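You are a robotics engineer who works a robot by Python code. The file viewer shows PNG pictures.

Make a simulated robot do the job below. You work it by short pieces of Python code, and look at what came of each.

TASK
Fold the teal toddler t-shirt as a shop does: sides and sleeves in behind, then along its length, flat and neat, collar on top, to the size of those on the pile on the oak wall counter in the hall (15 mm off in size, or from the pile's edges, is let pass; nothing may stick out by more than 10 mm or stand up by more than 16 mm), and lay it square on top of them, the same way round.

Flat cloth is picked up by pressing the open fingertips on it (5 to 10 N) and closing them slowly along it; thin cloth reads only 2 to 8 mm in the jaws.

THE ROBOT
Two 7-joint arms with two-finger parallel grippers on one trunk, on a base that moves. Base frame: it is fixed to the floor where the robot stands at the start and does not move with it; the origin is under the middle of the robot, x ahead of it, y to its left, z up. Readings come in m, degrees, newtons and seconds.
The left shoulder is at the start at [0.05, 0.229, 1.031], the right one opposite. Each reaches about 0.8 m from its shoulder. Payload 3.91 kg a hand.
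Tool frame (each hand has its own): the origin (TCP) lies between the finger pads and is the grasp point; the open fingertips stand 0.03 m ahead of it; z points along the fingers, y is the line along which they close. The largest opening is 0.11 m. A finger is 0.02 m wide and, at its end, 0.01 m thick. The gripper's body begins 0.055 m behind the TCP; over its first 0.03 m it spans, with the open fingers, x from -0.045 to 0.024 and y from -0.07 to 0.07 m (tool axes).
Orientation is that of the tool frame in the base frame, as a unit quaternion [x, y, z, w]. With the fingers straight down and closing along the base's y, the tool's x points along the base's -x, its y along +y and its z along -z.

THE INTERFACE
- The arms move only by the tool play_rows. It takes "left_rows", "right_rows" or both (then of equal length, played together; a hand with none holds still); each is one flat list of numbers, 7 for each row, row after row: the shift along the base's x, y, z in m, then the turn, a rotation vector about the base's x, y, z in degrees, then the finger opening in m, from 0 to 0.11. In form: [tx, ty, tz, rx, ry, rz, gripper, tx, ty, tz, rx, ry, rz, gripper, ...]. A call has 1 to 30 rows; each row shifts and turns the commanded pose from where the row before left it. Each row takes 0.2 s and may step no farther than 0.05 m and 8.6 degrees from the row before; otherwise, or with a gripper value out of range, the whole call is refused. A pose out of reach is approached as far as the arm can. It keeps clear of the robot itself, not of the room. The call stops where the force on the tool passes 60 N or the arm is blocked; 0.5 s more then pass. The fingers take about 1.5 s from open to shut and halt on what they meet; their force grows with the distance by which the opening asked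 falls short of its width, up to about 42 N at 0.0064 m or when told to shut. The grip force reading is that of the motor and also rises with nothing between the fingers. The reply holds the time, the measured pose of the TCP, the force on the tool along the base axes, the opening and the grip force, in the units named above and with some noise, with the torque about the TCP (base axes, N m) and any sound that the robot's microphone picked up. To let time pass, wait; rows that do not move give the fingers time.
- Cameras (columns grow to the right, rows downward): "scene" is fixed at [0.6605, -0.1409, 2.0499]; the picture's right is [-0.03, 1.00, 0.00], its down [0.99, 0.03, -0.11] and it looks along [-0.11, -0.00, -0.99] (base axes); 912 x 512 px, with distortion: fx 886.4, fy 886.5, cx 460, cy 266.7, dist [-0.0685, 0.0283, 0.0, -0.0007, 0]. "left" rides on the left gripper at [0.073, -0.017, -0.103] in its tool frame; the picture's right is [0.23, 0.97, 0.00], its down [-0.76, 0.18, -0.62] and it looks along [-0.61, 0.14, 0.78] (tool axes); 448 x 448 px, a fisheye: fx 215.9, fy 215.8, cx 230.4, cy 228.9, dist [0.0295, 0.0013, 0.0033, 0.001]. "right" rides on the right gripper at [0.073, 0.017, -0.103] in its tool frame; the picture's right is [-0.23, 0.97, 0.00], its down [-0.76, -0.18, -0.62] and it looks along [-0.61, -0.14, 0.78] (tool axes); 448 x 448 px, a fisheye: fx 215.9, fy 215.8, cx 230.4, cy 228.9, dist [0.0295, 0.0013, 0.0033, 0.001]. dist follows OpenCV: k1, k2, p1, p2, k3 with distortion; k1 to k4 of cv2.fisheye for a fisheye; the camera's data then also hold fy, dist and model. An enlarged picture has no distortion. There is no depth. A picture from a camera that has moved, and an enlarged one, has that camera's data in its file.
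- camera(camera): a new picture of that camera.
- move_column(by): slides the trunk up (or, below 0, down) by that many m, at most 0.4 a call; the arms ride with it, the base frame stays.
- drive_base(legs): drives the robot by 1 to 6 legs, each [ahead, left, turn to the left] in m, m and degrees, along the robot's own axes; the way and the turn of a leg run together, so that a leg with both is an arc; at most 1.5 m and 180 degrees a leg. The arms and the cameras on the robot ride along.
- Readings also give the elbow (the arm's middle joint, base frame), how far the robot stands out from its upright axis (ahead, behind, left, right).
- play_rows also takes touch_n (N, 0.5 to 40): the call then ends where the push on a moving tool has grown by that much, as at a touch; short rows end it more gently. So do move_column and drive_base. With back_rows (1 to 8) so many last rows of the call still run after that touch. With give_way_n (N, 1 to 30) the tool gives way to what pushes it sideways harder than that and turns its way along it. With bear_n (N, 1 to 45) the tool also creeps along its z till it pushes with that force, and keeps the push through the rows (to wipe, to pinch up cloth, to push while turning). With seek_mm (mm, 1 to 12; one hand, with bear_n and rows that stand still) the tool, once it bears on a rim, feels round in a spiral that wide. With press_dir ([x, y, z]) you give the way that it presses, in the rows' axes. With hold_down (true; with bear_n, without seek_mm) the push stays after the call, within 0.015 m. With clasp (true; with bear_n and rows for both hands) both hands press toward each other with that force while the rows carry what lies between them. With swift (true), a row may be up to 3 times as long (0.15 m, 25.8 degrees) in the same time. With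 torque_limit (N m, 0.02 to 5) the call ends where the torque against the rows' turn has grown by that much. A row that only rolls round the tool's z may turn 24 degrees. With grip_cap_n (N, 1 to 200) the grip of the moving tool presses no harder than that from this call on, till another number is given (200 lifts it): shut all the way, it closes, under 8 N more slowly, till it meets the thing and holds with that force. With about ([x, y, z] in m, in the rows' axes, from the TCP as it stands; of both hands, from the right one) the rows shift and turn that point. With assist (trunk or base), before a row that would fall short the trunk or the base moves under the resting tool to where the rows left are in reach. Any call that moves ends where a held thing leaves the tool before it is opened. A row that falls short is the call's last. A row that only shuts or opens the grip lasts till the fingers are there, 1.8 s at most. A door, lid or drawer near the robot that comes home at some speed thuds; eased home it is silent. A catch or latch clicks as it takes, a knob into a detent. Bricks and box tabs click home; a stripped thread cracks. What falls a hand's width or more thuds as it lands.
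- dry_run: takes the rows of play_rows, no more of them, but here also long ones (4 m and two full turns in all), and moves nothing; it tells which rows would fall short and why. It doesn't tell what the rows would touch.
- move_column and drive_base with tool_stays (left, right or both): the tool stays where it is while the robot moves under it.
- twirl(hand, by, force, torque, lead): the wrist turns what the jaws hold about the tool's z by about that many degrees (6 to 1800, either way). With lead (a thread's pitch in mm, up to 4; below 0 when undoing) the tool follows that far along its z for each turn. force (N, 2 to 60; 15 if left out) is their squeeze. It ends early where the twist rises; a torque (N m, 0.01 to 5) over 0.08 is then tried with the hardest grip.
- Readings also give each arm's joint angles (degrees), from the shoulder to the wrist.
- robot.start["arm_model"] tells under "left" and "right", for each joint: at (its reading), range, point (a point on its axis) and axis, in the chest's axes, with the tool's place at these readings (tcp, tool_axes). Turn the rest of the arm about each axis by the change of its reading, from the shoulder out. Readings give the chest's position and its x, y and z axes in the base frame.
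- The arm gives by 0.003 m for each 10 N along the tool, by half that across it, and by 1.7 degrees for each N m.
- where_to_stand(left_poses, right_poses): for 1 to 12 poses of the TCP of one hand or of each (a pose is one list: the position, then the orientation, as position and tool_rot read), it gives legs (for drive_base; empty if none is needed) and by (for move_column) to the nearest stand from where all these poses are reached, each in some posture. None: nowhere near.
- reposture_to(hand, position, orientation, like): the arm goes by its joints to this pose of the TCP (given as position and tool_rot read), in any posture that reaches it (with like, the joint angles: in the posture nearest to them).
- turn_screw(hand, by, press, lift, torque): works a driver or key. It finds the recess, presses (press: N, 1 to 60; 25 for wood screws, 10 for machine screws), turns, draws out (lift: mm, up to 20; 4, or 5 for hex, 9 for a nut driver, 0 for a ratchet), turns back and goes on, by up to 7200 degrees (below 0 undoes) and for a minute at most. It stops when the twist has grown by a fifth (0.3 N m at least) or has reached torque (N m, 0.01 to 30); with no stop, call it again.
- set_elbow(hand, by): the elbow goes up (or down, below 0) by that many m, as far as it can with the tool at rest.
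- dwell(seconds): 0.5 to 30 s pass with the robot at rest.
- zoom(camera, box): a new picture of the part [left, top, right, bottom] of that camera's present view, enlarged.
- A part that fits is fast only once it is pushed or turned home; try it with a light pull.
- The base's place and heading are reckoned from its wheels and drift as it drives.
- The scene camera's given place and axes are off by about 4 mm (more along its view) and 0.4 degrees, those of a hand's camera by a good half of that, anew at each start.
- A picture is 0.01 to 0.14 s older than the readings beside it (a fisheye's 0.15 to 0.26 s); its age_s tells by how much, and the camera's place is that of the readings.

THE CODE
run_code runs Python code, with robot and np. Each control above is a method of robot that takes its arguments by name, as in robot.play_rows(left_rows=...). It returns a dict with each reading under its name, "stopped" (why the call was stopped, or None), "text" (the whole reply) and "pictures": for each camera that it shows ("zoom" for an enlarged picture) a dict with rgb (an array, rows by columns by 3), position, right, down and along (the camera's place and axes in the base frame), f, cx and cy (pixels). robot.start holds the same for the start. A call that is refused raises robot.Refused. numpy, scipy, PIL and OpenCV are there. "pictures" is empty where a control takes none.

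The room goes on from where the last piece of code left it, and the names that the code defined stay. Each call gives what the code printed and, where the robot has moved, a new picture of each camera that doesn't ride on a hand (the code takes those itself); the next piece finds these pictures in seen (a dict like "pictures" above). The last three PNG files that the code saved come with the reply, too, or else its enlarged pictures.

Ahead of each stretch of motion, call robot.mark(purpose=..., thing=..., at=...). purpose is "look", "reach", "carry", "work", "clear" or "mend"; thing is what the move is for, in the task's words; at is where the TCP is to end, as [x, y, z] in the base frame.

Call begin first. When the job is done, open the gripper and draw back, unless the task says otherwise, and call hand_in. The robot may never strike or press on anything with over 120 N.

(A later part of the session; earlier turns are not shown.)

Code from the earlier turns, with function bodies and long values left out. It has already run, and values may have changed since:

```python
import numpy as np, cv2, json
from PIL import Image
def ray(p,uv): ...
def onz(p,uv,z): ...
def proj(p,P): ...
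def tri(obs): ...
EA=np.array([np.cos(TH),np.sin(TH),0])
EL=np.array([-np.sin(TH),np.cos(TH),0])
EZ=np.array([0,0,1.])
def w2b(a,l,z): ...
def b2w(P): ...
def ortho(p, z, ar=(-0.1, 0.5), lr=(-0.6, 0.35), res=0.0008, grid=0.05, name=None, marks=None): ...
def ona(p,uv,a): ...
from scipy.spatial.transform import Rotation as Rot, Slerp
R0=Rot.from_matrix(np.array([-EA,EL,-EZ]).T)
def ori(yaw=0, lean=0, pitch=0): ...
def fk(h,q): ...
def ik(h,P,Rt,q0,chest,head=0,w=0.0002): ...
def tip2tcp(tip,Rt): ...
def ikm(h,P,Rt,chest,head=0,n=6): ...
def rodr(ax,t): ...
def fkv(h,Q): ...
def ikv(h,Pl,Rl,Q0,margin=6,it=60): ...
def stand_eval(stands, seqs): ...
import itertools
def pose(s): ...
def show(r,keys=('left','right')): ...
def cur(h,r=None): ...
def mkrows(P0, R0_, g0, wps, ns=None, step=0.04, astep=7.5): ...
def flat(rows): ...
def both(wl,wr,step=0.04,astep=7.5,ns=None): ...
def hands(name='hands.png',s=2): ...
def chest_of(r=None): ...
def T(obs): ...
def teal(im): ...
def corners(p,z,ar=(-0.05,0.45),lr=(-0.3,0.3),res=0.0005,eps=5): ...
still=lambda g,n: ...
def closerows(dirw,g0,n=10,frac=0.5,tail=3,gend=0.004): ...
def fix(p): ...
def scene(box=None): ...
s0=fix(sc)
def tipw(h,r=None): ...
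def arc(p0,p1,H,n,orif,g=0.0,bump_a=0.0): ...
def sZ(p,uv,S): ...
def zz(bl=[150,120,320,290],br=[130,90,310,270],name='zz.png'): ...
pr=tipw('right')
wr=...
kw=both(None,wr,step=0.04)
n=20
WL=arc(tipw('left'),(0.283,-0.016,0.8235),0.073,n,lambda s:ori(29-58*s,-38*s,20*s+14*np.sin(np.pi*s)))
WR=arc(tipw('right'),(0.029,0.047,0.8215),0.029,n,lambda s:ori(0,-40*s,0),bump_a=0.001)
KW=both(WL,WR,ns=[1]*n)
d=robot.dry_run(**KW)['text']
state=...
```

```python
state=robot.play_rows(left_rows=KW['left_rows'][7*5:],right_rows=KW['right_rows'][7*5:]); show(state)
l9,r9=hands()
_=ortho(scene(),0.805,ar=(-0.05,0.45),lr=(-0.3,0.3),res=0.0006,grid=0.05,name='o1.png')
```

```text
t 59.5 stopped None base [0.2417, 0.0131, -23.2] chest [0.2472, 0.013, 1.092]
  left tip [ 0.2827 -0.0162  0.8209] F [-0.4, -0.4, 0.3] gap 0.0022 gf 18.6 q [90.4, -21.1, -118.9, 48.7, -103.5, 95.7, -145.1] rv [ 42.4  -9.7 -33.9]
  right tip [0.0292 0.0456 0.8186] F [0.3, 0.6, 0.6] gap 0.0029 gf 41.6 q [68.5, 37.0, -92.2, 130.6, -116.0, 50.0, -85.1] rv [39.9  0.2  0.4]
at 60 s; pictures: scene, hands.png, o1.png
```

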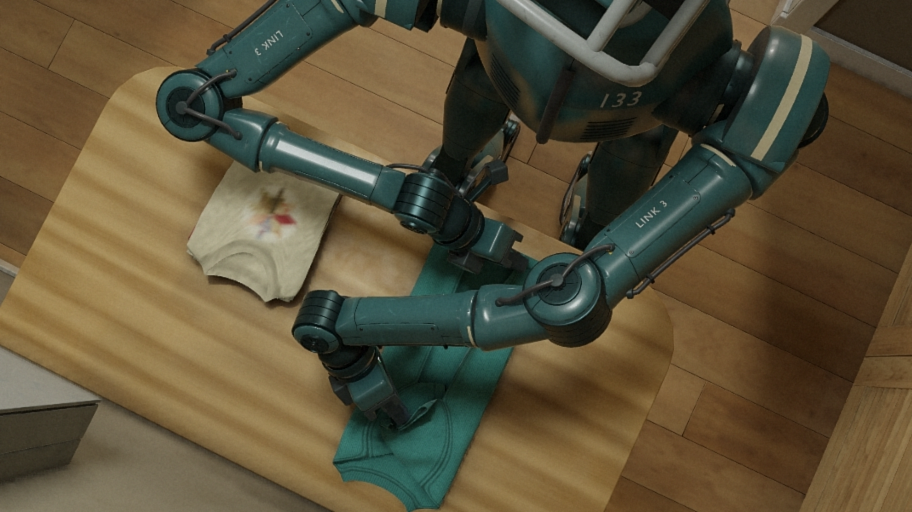

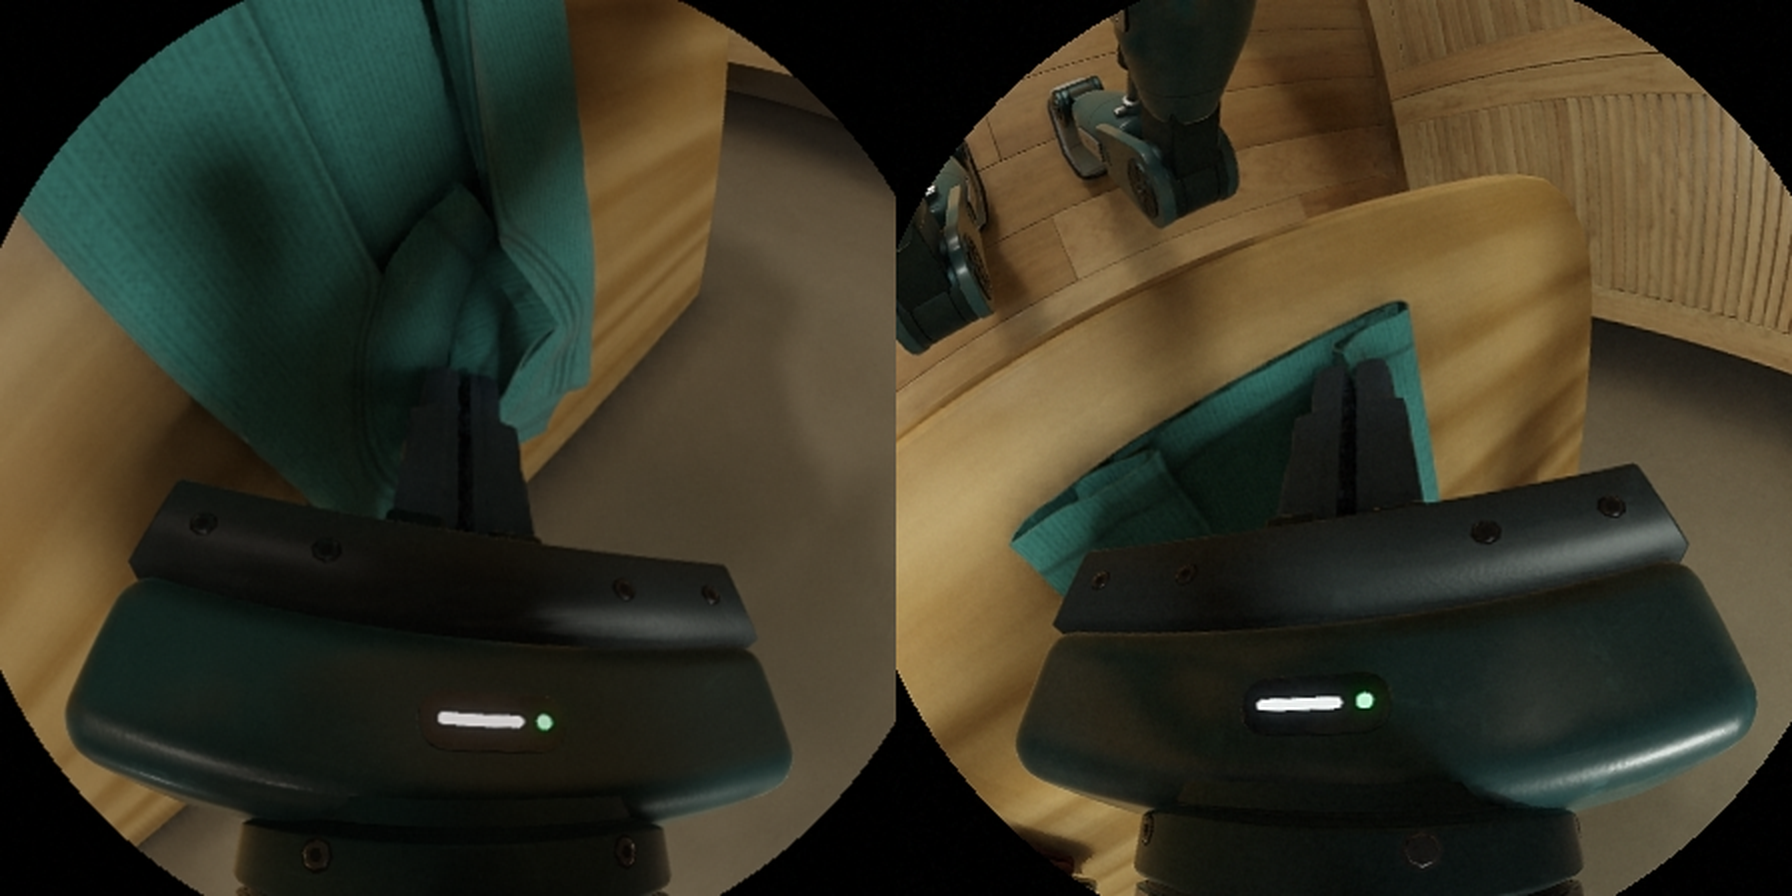

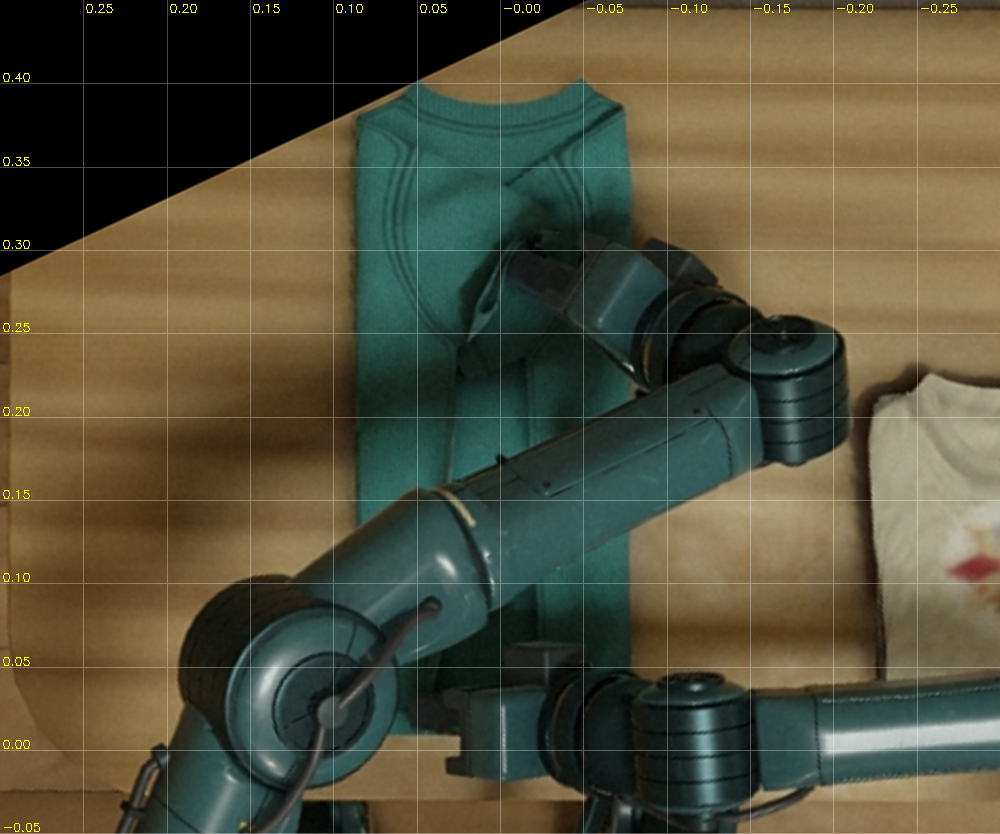

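```python
robot.mark(purpose='clear',thing='teal t-shirt',at=list(w2b(0.25,-0.05,0.89)))
pl=tipw('left'); pr=tipw('right'); Rl=cur('left')[1]; Rr=cur('right')[1]
nl=np.array([-0.485,-0.875,0]); nr=np.array([0,-1.,0])
wl=[(pl+[0,0,0.003],Rl,0.0),(pl+nl*0.003+[0,0,0.004],ori(-29,-34,18),0.016),(pl+nl*0.022+[0,0,0.001],ori(-29,-22,14),0.016),(pl+nl*0.045+[0,0,0.001],ori(-29,-12,10),0.016),(pl+nl*0.055+[0,0,0.035],ori(-24,-5,6),0.016)]
wr=[(pr+[0,0,0.002],Rr,0.0),(pr+nr*0.003+[0,0,0.003],ori(0,-36,0),0.016),(pr+nr*0.02+[0,0,0.0],ori(0,-24,0),0.016),(pr+nr*0.038+[0,0,0.0],ori(0,-13,0),0.016),(pr+nr*0.048+[0,0,0.035],ori(5,-6,0),0.016)]
kw=both(wl,wr,ns=[1,3,3,3,2])
d=robot.dry_run(**kw)['text']; print(d)
if 'every row' in d:
    state=robot.play_rows(**kw); show(state)
    l9,r9=hands()
    _=ortho(scene(),0.805,ar=(-0.05,0.45),lr=(-0.3,0.3),res=0.0006,grid=0.05,name='o1.png')
```

```text
every row is in reach
t 62.5 stopped None base [0.2417, 0.0131, -23.2] chest [0.247, 0.0128, 1.0919]
  left tip [ 0.2568 -0.0641  0.8549] F [-0.2, -0.3, -0.3] gap 0.0163 gf 0.1 q [93.2, -5.5, -99.1, 61.8, -90.0, 85.1, -137.2] rv [  5.9  -4.9 -24.4]
  right tip [ 0.0294 -0.0023  0.8526] F [0.1, 0.1, -0.2] gap 0.016 gf 0.0 q [86.6, 21.5, -91.4, 126.3, -95.9, 84.0, -79.8] rv [ 6.  -0.5  4.8]
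at 62 s; pictures: scene, hands.png, o1.png
```

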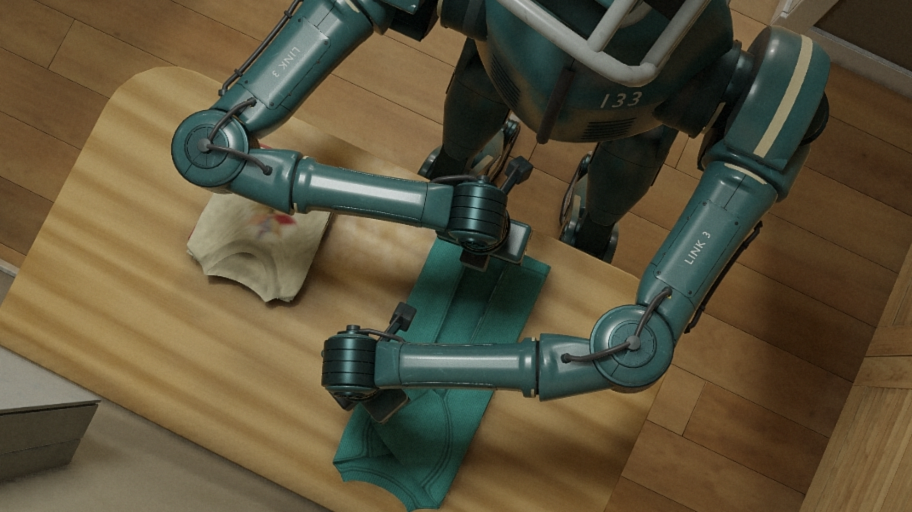

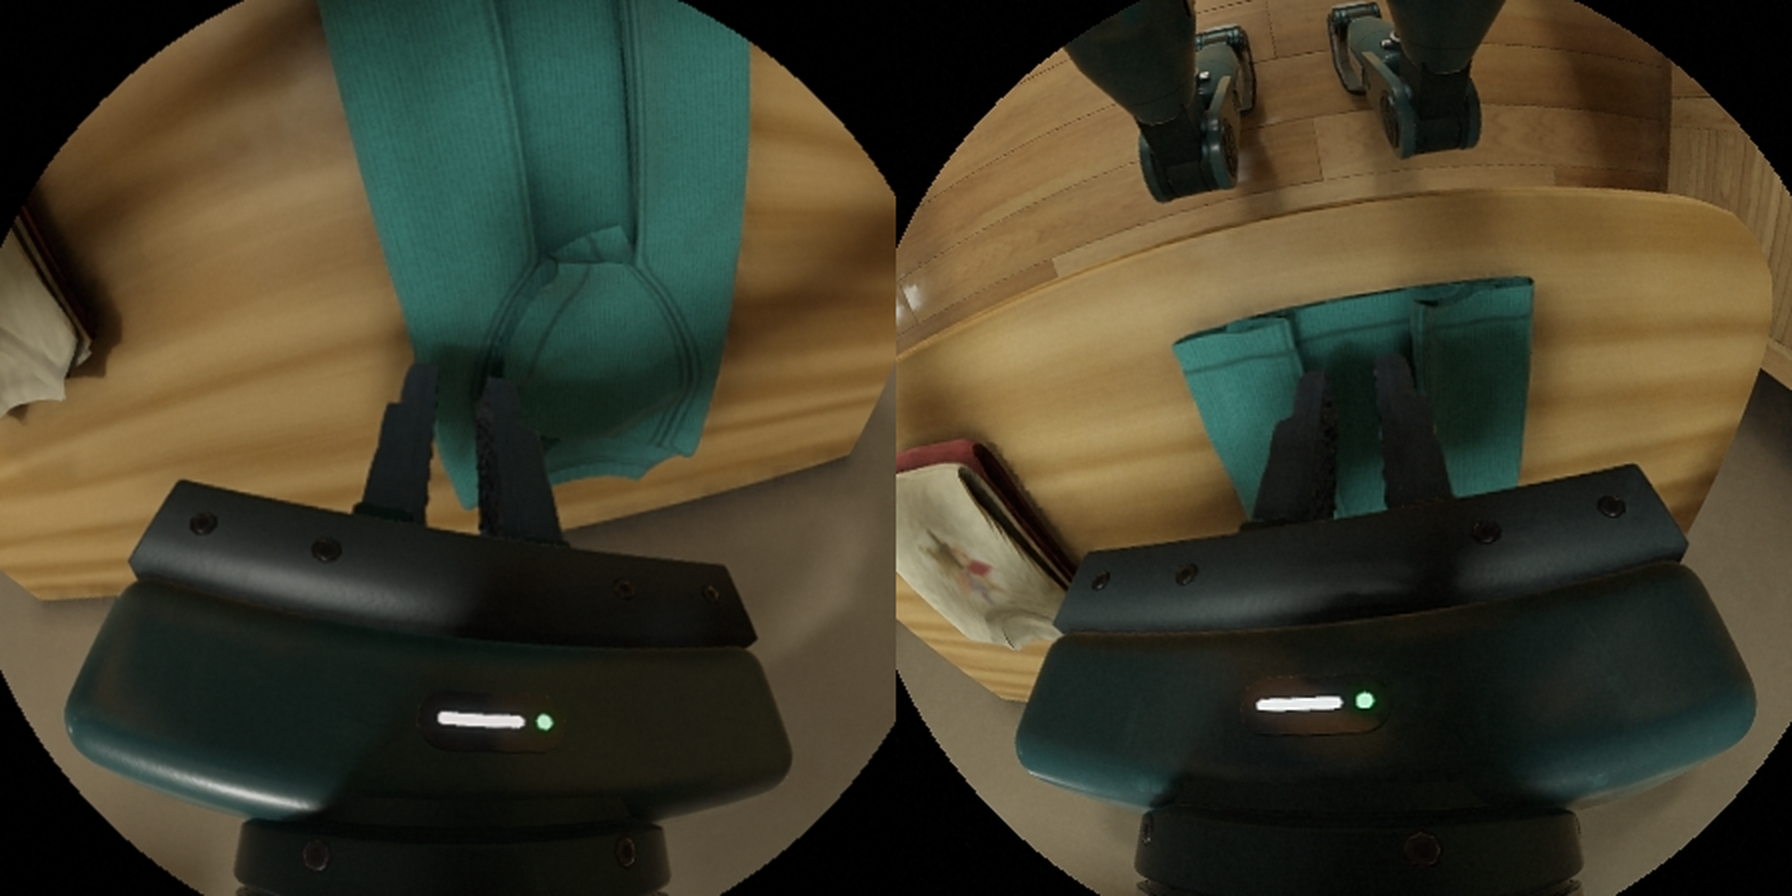

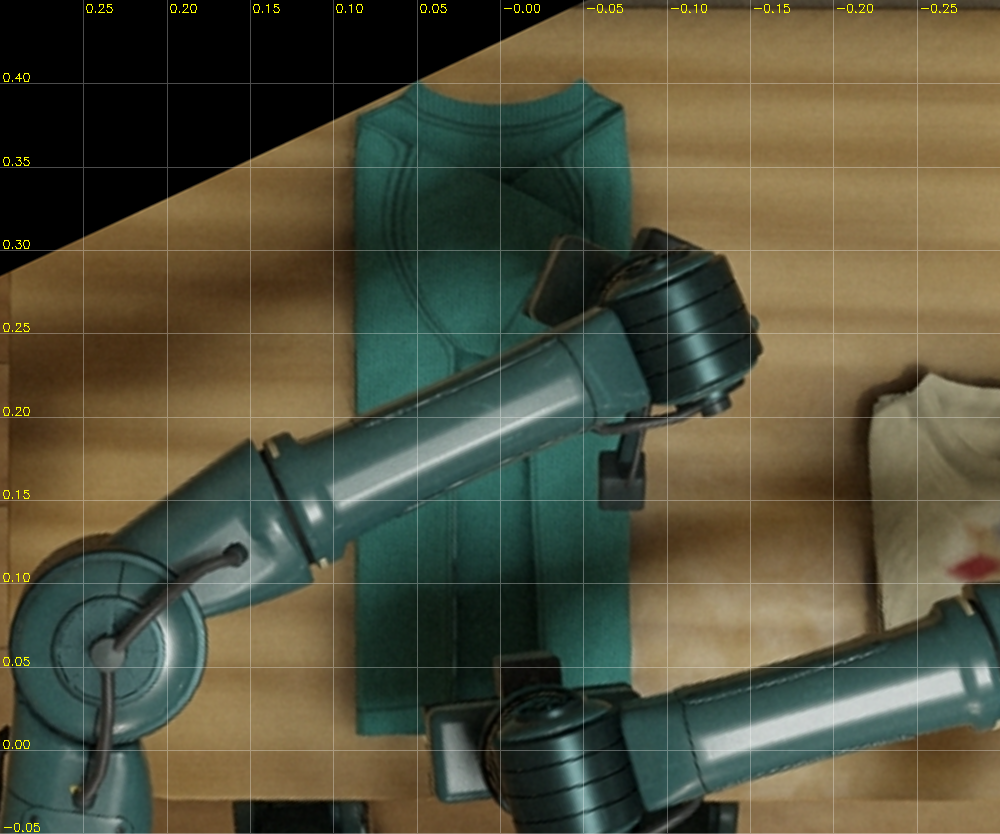

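```python
def ori2(yaw=0,lean=0,pitch=0):
    return Rot.from_rotvec(-np.radians(pitch)*EL)*Rot.from_rotvec(-np.radians(lean)*EA)*Rot.from_rotvec(np.radians(yaw)*EZ)*R0
def stand_eval2(stands,seqs,margin=6):
    C=np.array([w2b(s[0],s[1],1.031+s[3]) for s in stands]); Rc=Rot.from_euler('z',stands[:,2:3],degrees=True)
    E=[];QQ=[]
    for h,seq in seqs:
        for s in seq:
            Rt=ori2(*s[3:]); P=tip2tcp(w2b(*s[:3]),Rt)
            Q,e,pts=ikv(h,Rc.inv().apply(P-C),(Rc.inv()*Rt).as_matrix(),np.tile([80,20,-100,85,-95,75,-10],(len(stands),1)),it=40,margin=margin)
            E.append(e);QQ.append(Q)
    return np.array(E).T,np.array(QQ)
LM=22
seq=[(0.031,0.80,0),(0.0,0.90,10),(-0.01,0.965,5),(0.07,0.96,0),(0.21,0.83,-30)]
sL=[(a,0.066,z,90,LM,p) for a,z,p in seq]; sR=[(a,-0.059,z,-90,-LM,p) for a,z,p in seq]
st=np.array(list(itertools.product([-0.34,-0.30,-0.26],[0.0],[-23.5],[0.06,0.12,0.18])))
E,QQ=stand_eval2(st,[('left',sL),('right',sR)])
print(np.c_[st,np.round(E,3)])
print(np.round(QQ[:,6]))
for lm in(14,18,22,26):
    wl=[((0.2,0.06,0.9),ori2(20,10,0),0.026),((0.08,0.09,0.88),ori2(70,lm,0),0.026),((0.031,0.066,0.83),ori2(90,lm,0),0.026),((0.031,0.066,0.80),ori2(90,lm,0),0.026)]
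    wr=[((0.03,-0.06,0.88),ori2(-30,-12,0),0.026),((0.03,-0.09,0.87),ori2(-70,-lm,0),0.026),((0.031,-0.059,0.83),ori2(-90,-lm,0),0.026),((0.031,-0.059,0.80),ori2(-90,-lm,0),0.026)]
    print(lm,robot.dry_run(**both(wl,wr,step=0.049,astep=8.4))['text'])
Image.fromarray(scene([320,380,500,512])['rgb']).save('s1.png')
```

```text
[[ -0.34    0.    -23.5     0.06    0.      0.      0.      0.      0.004
    0.      0.      0.      0.      0.005]
 [ -0.34    0.    -23.5     0.12    0.      0.      0.      0.      0.012
    0.      0.      0.      0.      0.013]
 [ -0.34    0.    -23.5     0.18    0.      0.      0.      0.      0.024
    0.      0.      0.      0.      0.025]
 [ -0.3     0.    -23.5     0.06    0.      0.02    0.005   0.      0.
    0.      0.018   0.004   0.      0.   ]
 [ -0.3     0.    -23.5     0.12    0.      0.016   0.014   0.      0.
    0.      0.015   0.012   0.      0.   ]
 [ -0.3     0.    -23.5     0.18    0.      0.002   0.012   0.      0.
    0.      0.      0.01    0.      0.   ]
 [ -0.26    0.    -23.5     0.06    0.      0.046   0.031   0.      0.
    0.      0.044   0.029   0.      0.   ]
 [ -0.26    0.    -23.5     0.12    0.      0.044   0.041   0.      0.
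    0.      0.042   0.039   0.      0.   ]
 [ -0.26    0.    -23.5     0.18    0.      0.028   0.039   0.      0.
    0.      0.026   0.037   0.      0.   ]]
[[  79.   48.  -99.  135. -107.   61.   -1.]
 [  97.   42.  -93.  138.  -87.   69.    3.]
 [ 104.   44.  -82.  138.  -71.   75.    4.]
 [  96.   47.  -81.  129.  -76.   76.   -7.]
 [  79.   23.  -86.   65.  -63.   91.  -43.]
 [  79.   46.  -99.  135. -108.   62.    0.]
 [  85.   40.  -81.  138.  -92.   79.    5.]
 [  97.   41.  -75.  138.  -74.   80.    7.]
 [  96.   45.  -81.  128.  -76.   76.   -6.]
 [  79.   22.  -86.   65.  -63.   91.  -43.]]
14 every row is in reach
18 every row is in reach
22 every row is in reach
26 every row is in reach
at 62 s; pictures: scene, s1.png
```

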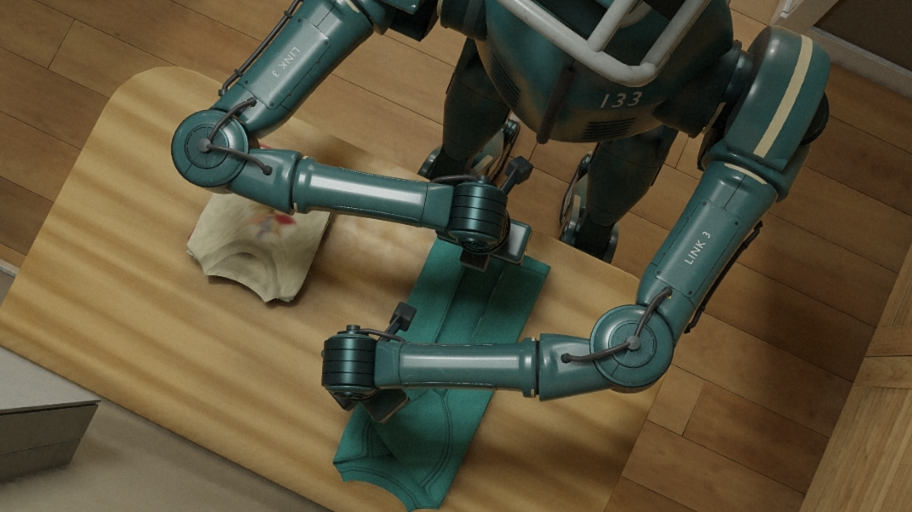

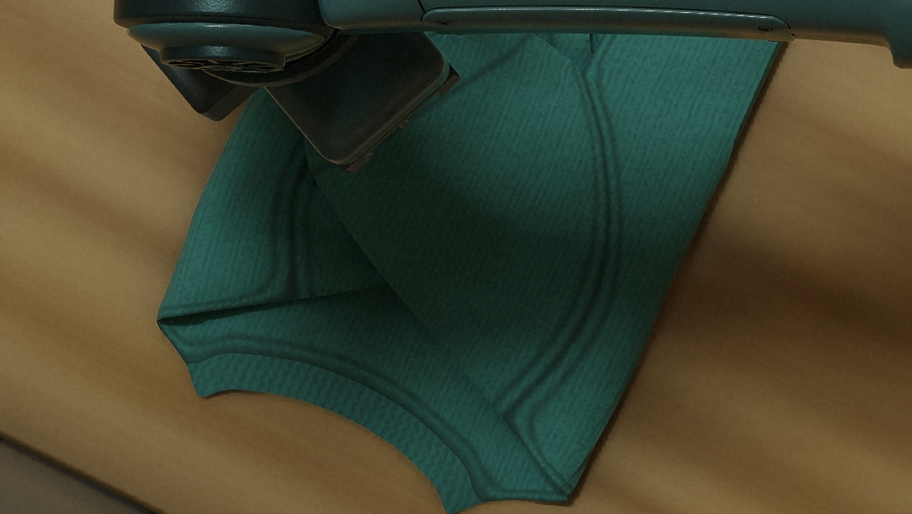

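```python
# housing in earlier scene pictures
for uv in[(342,198),(342,213),(355,217),(366,205),(352,195)]:
    print('L yaw90 tip(0.0456,-0.088,0.8284)',[np.round(b2w(onz(s0,uv,zz_))[0]-[0.0456,-0.088,0.8284],3) for zz_ in(0.96,0.99)])
seqH=[(0.031,0.80,0),(0.0,0.90,5),(-0.01,0.965,0),(0.21,0.83,-28)]
def pair(seq,lc,hw=0.0625,lm=22):
    return [('left',[(a,lc+hw,z,90,lm,p) for a,z,p in seq]),('right',[(a,lc-hw,z,-90,-lm,p) for a,z,p in seq])]
seqP=[(0.20,0.80,-10),(0.17,1.05,10)]
seqD=[(0.24,1.05,15),(0.12,0.92,25),(0.04,0.86,35)]
st=np.array(list(itertools.product([-0.40,-0.37,-0.34,-0.32,-0.30],[0,-0.05,-0.1,-0.15,-0.2,-0.25,-0.3],[-45,-35,-23.5,-12],[0.06,0.12,0.18])))
EH=stand_eval2(st,pair(seqH,0.003),4)[0].max(1); EP=stand_eval2(st,pair(seqP,-0.05),4)[0].max(1); ED=stand_eval2(st,pair(seqD,-0.30),4)[0].max(1)
for n_,E in(('all',np.maximum(np.maximum(EH,EP),ED)),('HP',np.maximum(EH,EP)),('PD',np.maximum(EP,ED)),('D',ED)):
    i=np.argsort(np.round(E,3),kind='stable')[:14]; print(n_); print(np.c_[st[i],np.round(E[i],3)])
```

```text
L yaw90 tip(0.0456,-0.088,0.8284) [array([ 0.019, -0.104,  0.132]), array([ 0.023, -0.098,  0.162])]
L yaw90 tip(0.0456,-0.088,0.8284) [array([ 0.036, -0.096,  0.132]), array([ 0.039, -0.09 ,  0.162])]
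L yaw90 tip(0.0456,-0.088,0.8284) [array([ 0.034, -0.079,  0.132]), array([ 0.037, -0.074,  0.162])]
L yaw90 tip(0.0456,-0.088,0.8284) [array([ 0.014, -0.073,  0.132]), array([ 0.018, -0.068,  0.162])]
L yaw90 tip(0.0456,-0.088,0.8284) [array([ 0.01 , -0.095,  0.132]), array([ 0.014, -0.089,  0.162])]
all
[[ -0.32   -0.05  -23.5     0.06    0.   ]
 [ -0.32   -0.05  -23.5     0.12    0.001]
 [ -0.3    -0.05  -23.5     0.18    0.001]
 [ -0.3     0.    -23.5     0.18    0.003]
 [ -0.3    -0.05  -23.5     0.12    0.005]
 [ -0.3    -0.1   -23.5     0.12    0.006]
 [ -0.34   -0.05  -23.5     0.06    0.007]
 [ -0.3     0.    -23.5     0.12    0.007]
 [ -0.32   -0.1   -23.5     0.06    0.009]
 [ -0.3    -0.05  -23.5     0.06    0.009]
 [ -0.3    -0.1   -23.5     0.18    0.009]
 [ -0.32   -0.1   -23.5     0.12    0.01 ]
 [ -0.32    0.    -23.5     0.18    0.013]
 [ -0.32   -0.05  -23.5     0.18    0.013]]
HP
[[ -0.34    0.    -23.5     0.06    0.   ]
 [ -0.32    0.    -23.5     0.06    0.   ]
 [ -0.32    0.    -23.5     0.12    0.   ]
 [ -0.32   -0.05  -23.5     0.06    0.   ]
 [ -0.3     0.    -23.5     0.06    0.   ]
 [ -0.3     0.    -23.5     0.12    0.   ]
 [ -0.3     0.    -23.5     0.18    0.   ]
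 [ -0.3    -0.1   -12.      0.06    0.   ]
 [ -0.32   -0.05  -23.5     0.12    0.001]
 [ -0.3    -0.05  -23.5     0.18    0.001]
 [ -0.32   -0.1   -23.5     0.06    0.002]
 [ -0.3    -0.15  -23.5     0.06    0.003]
 [ -0.3    -0.15  -12.      0.06    0.003]
 [ -0.3    -0.05  -23.5     0.12    0.005]]
PD
[[ -0.37  -0.1  -23.5    0.06   0.  ]
 [ -0.37  -0.1  -23.5    0.12   0.  ]
 [ -0.37  -0.15 -23.5    0.06   0.  ]
 [ -0.37  -0.15 -23.5    0.12   0.  ]
 [ -0.34   0.   -35.     0.06   0.  ]
 [ -0.34   0.   -35.     0.12   0.  ]
 [ -0.34  -0.05 -35.     0.06   0.  ]
 [ -0.34  -0.05 -35.     0.12   0.  ]
 [ -0.34  -0.05 -23.5    0.12   0.  ]
 [ -0.34  -0.05 -23.5    0.18   0.  ]
 [ -0.34  -0.1  -35.     0.06   0.  ]
 [ -0.34  -0.1  -35.     0.12   0.  ]
 [ -0.34  -0.1  -23.5    0.06   0.  ]
 [ -0.34  -0.1  -23.5    0.12   0.  ]]
D
[[ -0.4   -0.05 -35.     0.18   0.  ]
 [ -0.4   -0.1  -35.     0.12   0.  ]
 [ -0.4   -0.1  -35.     0.18   0.  ]
 [ -0.4   -0.15 -35.     0.06   0.  ]
 [ -0.4   -0.15 -35.     0.12   0.  ]
 [ -0.4   -0.15 -35.     0.18   0.  ]
 [ -0.4   -0.15 -23.5    0.06   0.  ]
 [ -0.4   -0.15 -23.5    0.12   0.  ]
 [ -0.4   -0.15 -23.5    0.18   0.  ]
 [ -0.4   -0.2  -35.     0.06   0.  ]
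 [ -0.4   -0.2  -35.     0.12   0.  ]
 [ -0.4   -0.2  -23.5    0.06   0.  ]
 [ -0.4   -0.2  -23.5    0.12   0.  ]
 [ -0.4   -0.2  -23.5    0.18   0.  ]]
at 62 s; pictures: none, as the robot has not moved
```

```python
def hand_spheres(h,P,Rt):
    s=-1 if h=='left' else 1
    L_=[(0.085,0.017*s,-0.118,0.022),(0.055,0.01*s,-0.135,0.012),(-0.008,0,-0.08,0.04),(0,0.048,-0.08,0.032),(0,-0.048,-0.08,0.032),(0,0,-0.14,0.045),(0,0,-0.19,0.052),(0,0,0.0,0.022),(0,0,-0.035,0.025)]
    L_=np.array(L_); return Rt.apply(L_[:,:3])+P, L_[:,3]
def play_model(kw):
    out={}
    for h in('left','right'):
        P,Rt=cur(h); seq=[]
        n=len(kw.get('left_rows',kw.get('right_rows')))//7
        rows=np.array(kw.get(h+'_rows',[0]*7*n)).reshape(-1,7)
        for r_ in rows:
            P=P+r_[:3]; Rt=Rot.from_rotvec(np.radians(r_[3:6]))*Rt; seq.append((P,Rt))
        out[h]=seq
    return out
def clearance(kw):
    m=play_model(kw); c=[];wall=[]
    for (Pl,Rl),(Pr,Rr) in zip(m['left'],m['right']):
        a,ra=hand_spheres('left',Pl,Rl); b,rb=hand_spheres('right',Pr,Rr)
        c.append((np.linalg.norm(a[:,None]-b[None],axis=2)-ra[:,None]-rb[None]).min())
        wall.append(0.445-max((b2w(a)[:,0]+ra).max(),(b2w(b)[:,0]+rb).max()))
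    return 'hands %.3f (row %d), wall %.3f'%(min(c),int(np.argmin(c))+1,min(wall))
robot.mark(purpose='reach',thing='hem of the teal t-shirt',at=list(w2b(0.03,0.066,0.83)))
state=robot.drive_base(legs=[[-0.056,-0.051,-0.2]]); show(state)
LM=20
wl=[((0.17,0.03,0.885),ori2(5,8,0),0.026),((0.09,0.11,0.88),ori2(55,18,0),0.026),((0.035,0.075,0.85),ori2(85,LM,0),0.026),((0.031,0.066,0.832),ori2(90,LM,0),0.026)]
wr=[((-0.01,-0.09,0.87),ori2(-25,-12,0),0.026),((0.02,-0.09,0.865),ori2(-65,-19,0),0.026),((0.031,-0.066,0.85),ori2(-87,-LM,0),0.026),((0.031,-0.059,0.836),ori2(-90,-LM,0),0.026)]
kw=both(wl,wr,step=0.04,astep=8.3); print(len(kw['left_rows'])//7,clearance(kw))
d=robot.dry_run(**kw)['text']; print(d)
```

```text
t 63.8 stopped None base [0.1747, -0.0123, -23.7] chest [0.1752, -0.0117, 1.092]
  left tip [ 0.2002 -0.1165  0.8552] F [-0.1, -0.3, -0.3] gap 0.0163 gf 0.0 q [93.2, -5.5, -99.1, 61.8, -90.0, 85.2, -137.2] rv [  5.9  -4.9 -24.5]
  right tip [-0.0271 -0.0539  0.8528] F [0.0, 0.1, 0.0] gap 0.016 gf 0.0 q [86.6, 21.5, -91.3, 126.4, -95.9, 84.0, -79.6] rv [ 6.1 -0.6  4.6]
16 hands 0.023 (row 16), wall 0.213
every row is in reach
at 64 s; pictures: scene
```

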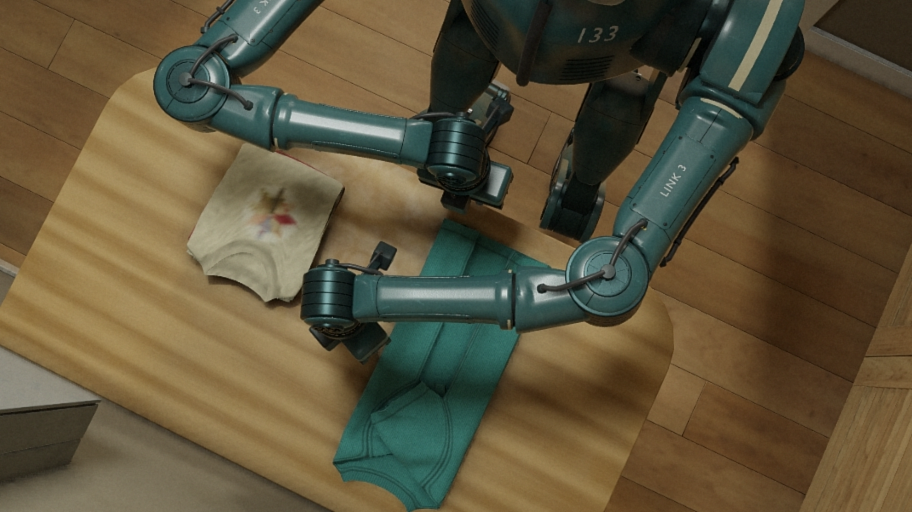

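```python
state=robot.play_rows(**kw); show(state)
l10,r10=hands()
s4=scene()
def multi(items,name,**k):
    ims=[]
    for p,z_ in items:
        ortho(p,z_,name=name,**k); ims.append(np.array(Image.open(name)))
    return ims
ims=multi([(l10,0.802),(r10,0.806)],'o2.png',ar=(-0.05,0.10),lr=(-0.13,0.14),res=0.00025,grid=0.01)
Image.fromarray(np.vstack(ims)).save('o2.png')
_=ortho(s4,0.805,ar=(-0.05,0.45),lr=(-0.45,0.2),res=0.0006,grid=0.05,name='o1.png')
```

```text
t 68.0 stopped None base [0.1744, -0.0124, -23.7] chest [0.175, -0.0117, 1.0918]
  left tip [0.0318 0.0665 0.8324] F [-0.5, 0.2, -0.2] gap 0.0262 gf 0.1 q [86.9, 54.5, -97.7, 127.8, -91.8, 63.9, -18.0] rv [-15.6  15.5  88.9]
  right tip [ 0.0307 -0.0587  0.8359] F [0.2, 0.2, 0.2] gap 0.0259 gf 0.1 q [76.6, 33.6, -85.8, 121.5, -100.1, 73.1, -3.1] rv [ 15.7  15.7 -88.9]
at 68 s; pictures: scene, hands.png, o2.png, o1.png
```

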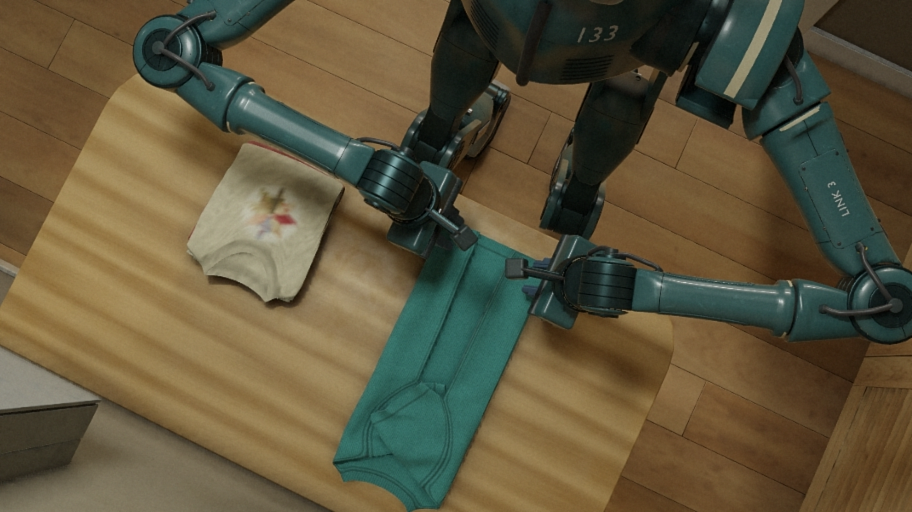

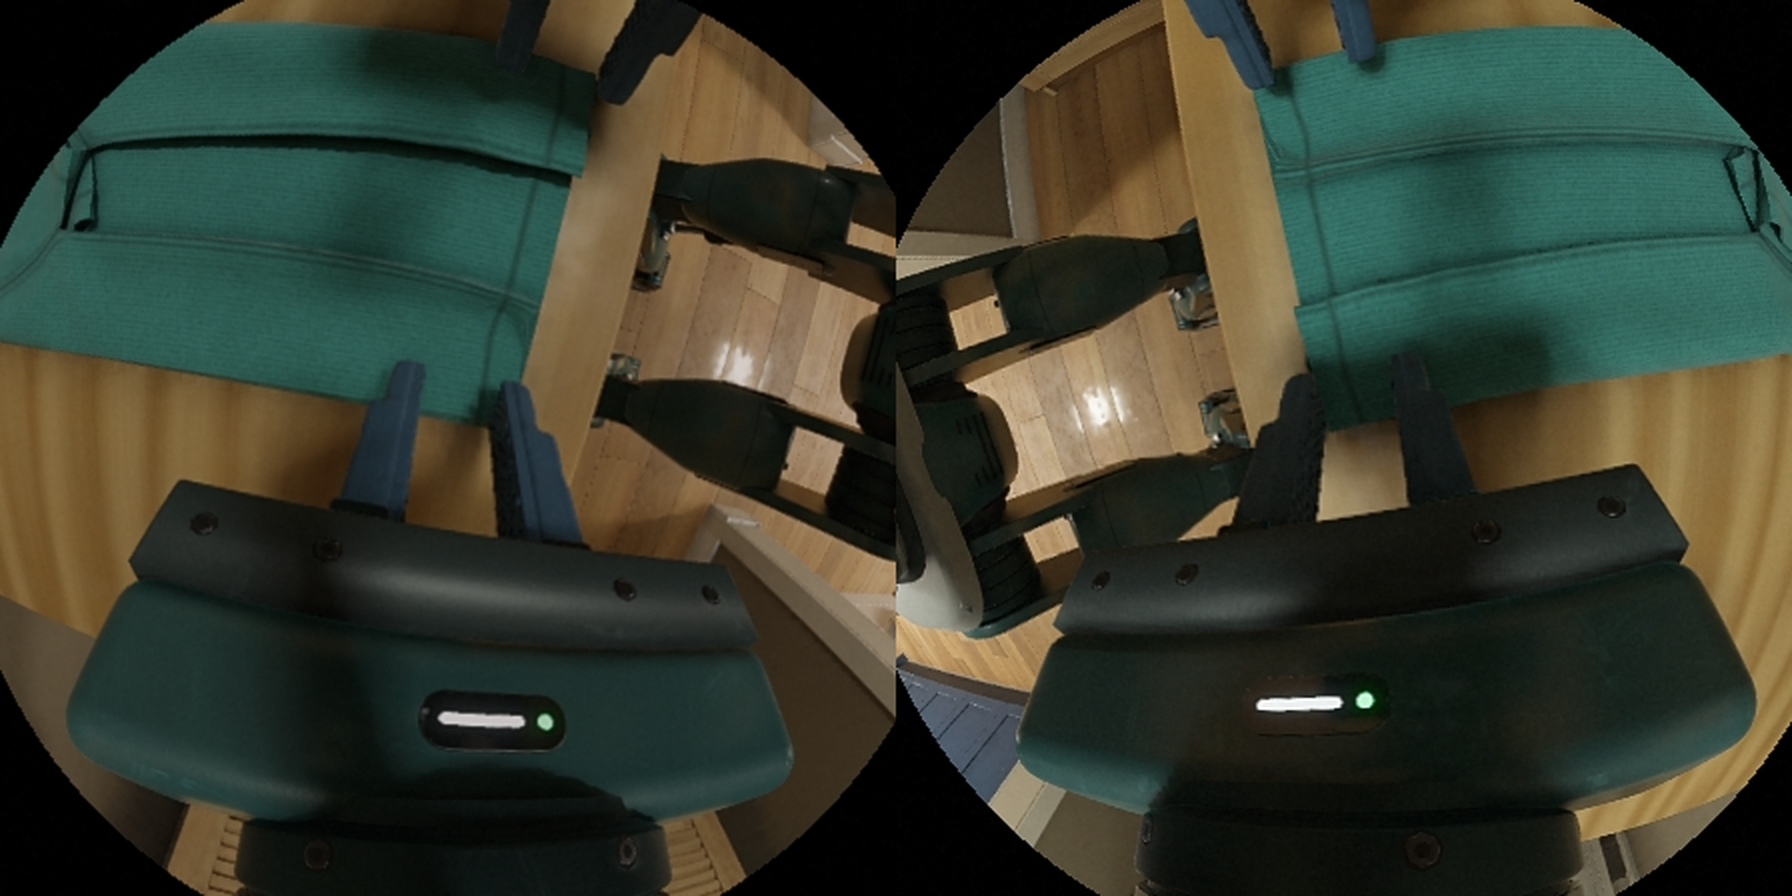

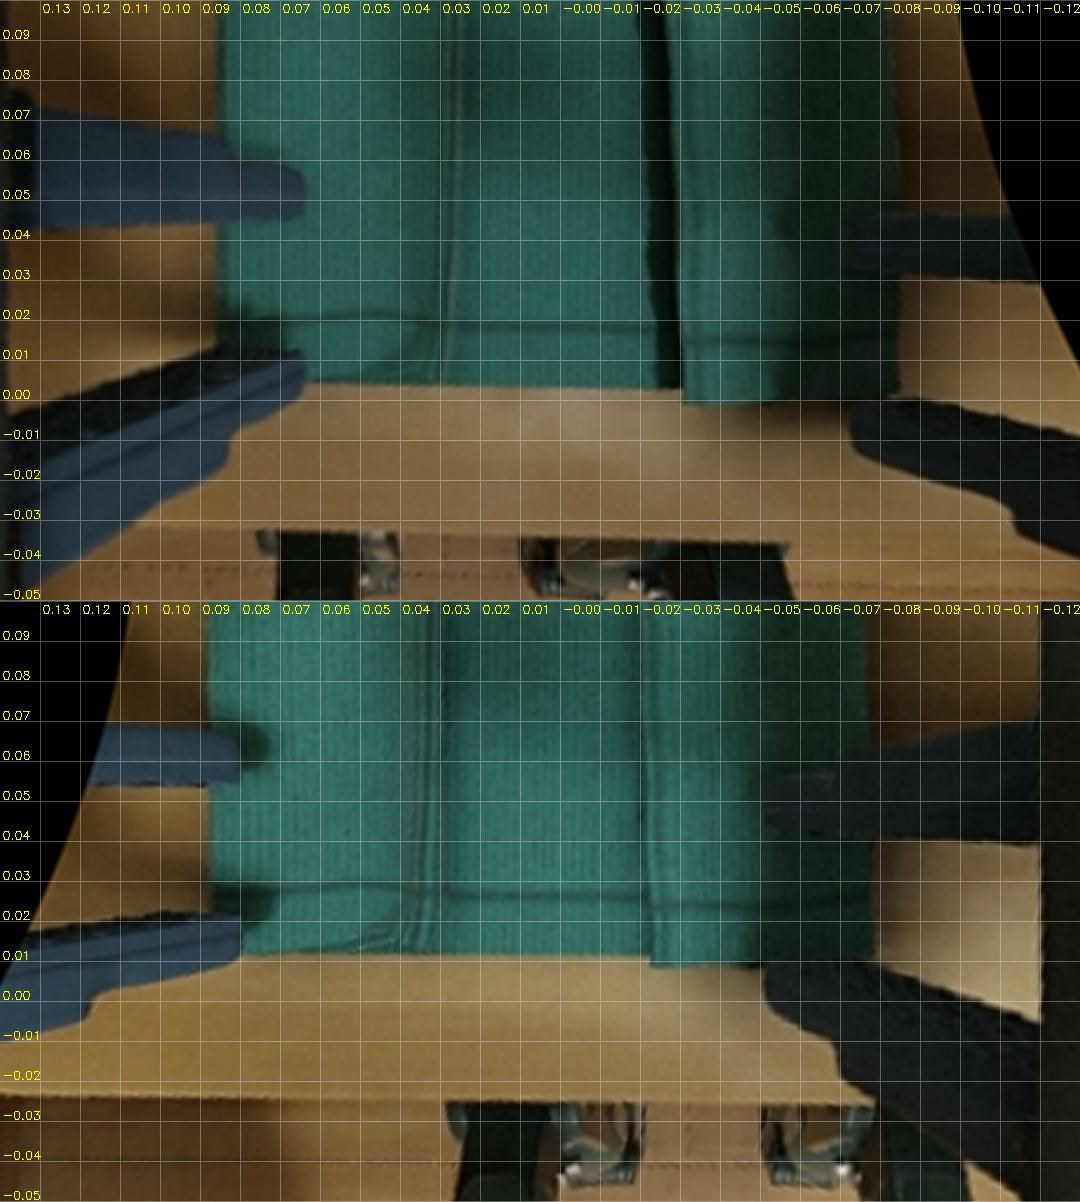

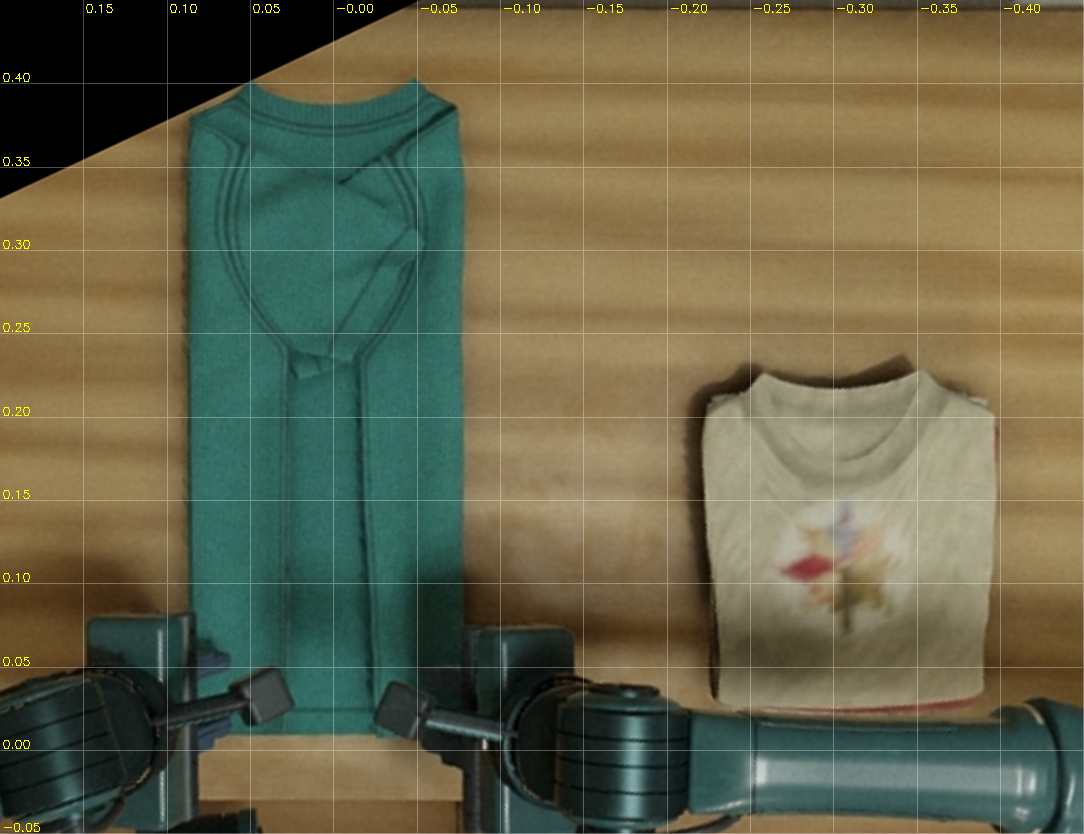

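```python
robot.mark(purpose='work',thing='teal t-shirt: pinch the hem',at=list(w2b(0.035,0.075,0.832)))
kw=both([((0.0245,0.0665,0.808),ori2(90,LM,0),0.026)],[((0.0285,-0.0595,0.812),ori2(-90,-LM,0),0.026)],ns=[4])
state=robot.play_rows(**kw); show(state)
state=robot.play_rows(left_rows=still(0.026,6),right_rows=still(0.026,6),bear_n=7); show(state)
za,zb=zz([150,120,310,280],[150,120,310,280],name='z0.png')
if state['left_force'][2]>4.5 and state['right_force'][2]>4.5:
    state=robot.play_rows(left_rows=closerows((1,0),0.026,n=7,tail=1,gend=0.005),right_rows=closerows((1,0),0.026,n=7,tail=1,gend=0.005),bear_n=7); show(state)
    za,zb=zz([150,120,310,280],[150,120,310,280])
```

```text
t 69.2 stopped None base [0.1744, -0.0124, -23.7] chest [0.1749, -0.0117, 1.0919]
  left tip [0.0243 0.066  0.8078] F [-0.3, -0.2, 1.5] gap 0.0262 gf 0.1 q [83.6, 54.4, -99.6, 128.2, -96.5, 61.5, -17.0] rv [-15.8  15.5  88.9]
  right tip [ 0.0288 -0.0598  0.8117] F [0.2, 0.3, 0.7] gap 0.0259 gf 0.0 q [73.9, 33.9, -87.8, 121.0, -103.7, 71.2, -3.6] rv [ 15.7  15.7 -88.9]
t 70.6 stopped None base [0.1744, -0.0124, -23.7] chest [0.1745, -0.0114, 1.0919]
  left tip [0.0248 0.0652 0.8063] F [-0.1, 1.0, 7.0] gap 0.0262 gf 0.1 q [83.4, 54.3, -99.6, 127.9, -96.7, 61.4, -17.1] rv [-15.8  15.5  88.9]
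  right tip [ 0.0286 -0.0568  0.8061] F [0.3, -0.4, 7.0] gap 0.0259 gf 0.1 q [73.2, 33.3, -88.2, 120.5, -104.7, 70.6, -3.5] rv [ 15.9  15.7 -88.9]
t 72.6 stopped None base [0.1744, -0.0124, -23.7] chest [0.1743, -0.0114, 1.0919]
  left tip [0.0341 0.0645 0.8058] F [-1.8, 1.1, 6.7] gap 0.0019 gf 41.6 q [83.3, 53.5, -99.2, 125.8, -95.5, 61.3, -18.6] rv [-15.9  15.7  88.9]
  right tip [ 0.0381 -0.0562  0.8062] F [-1.2, 0.3, 7.1] gap 0.0019 gf 42.3 q [73.3, 33.0, -87.8, 118.3, -103.6, 70.3, -5.4] rv [ 15.9  16.  -88.9]
at 73 s; pictures: scene, z0.png, zz.png
```

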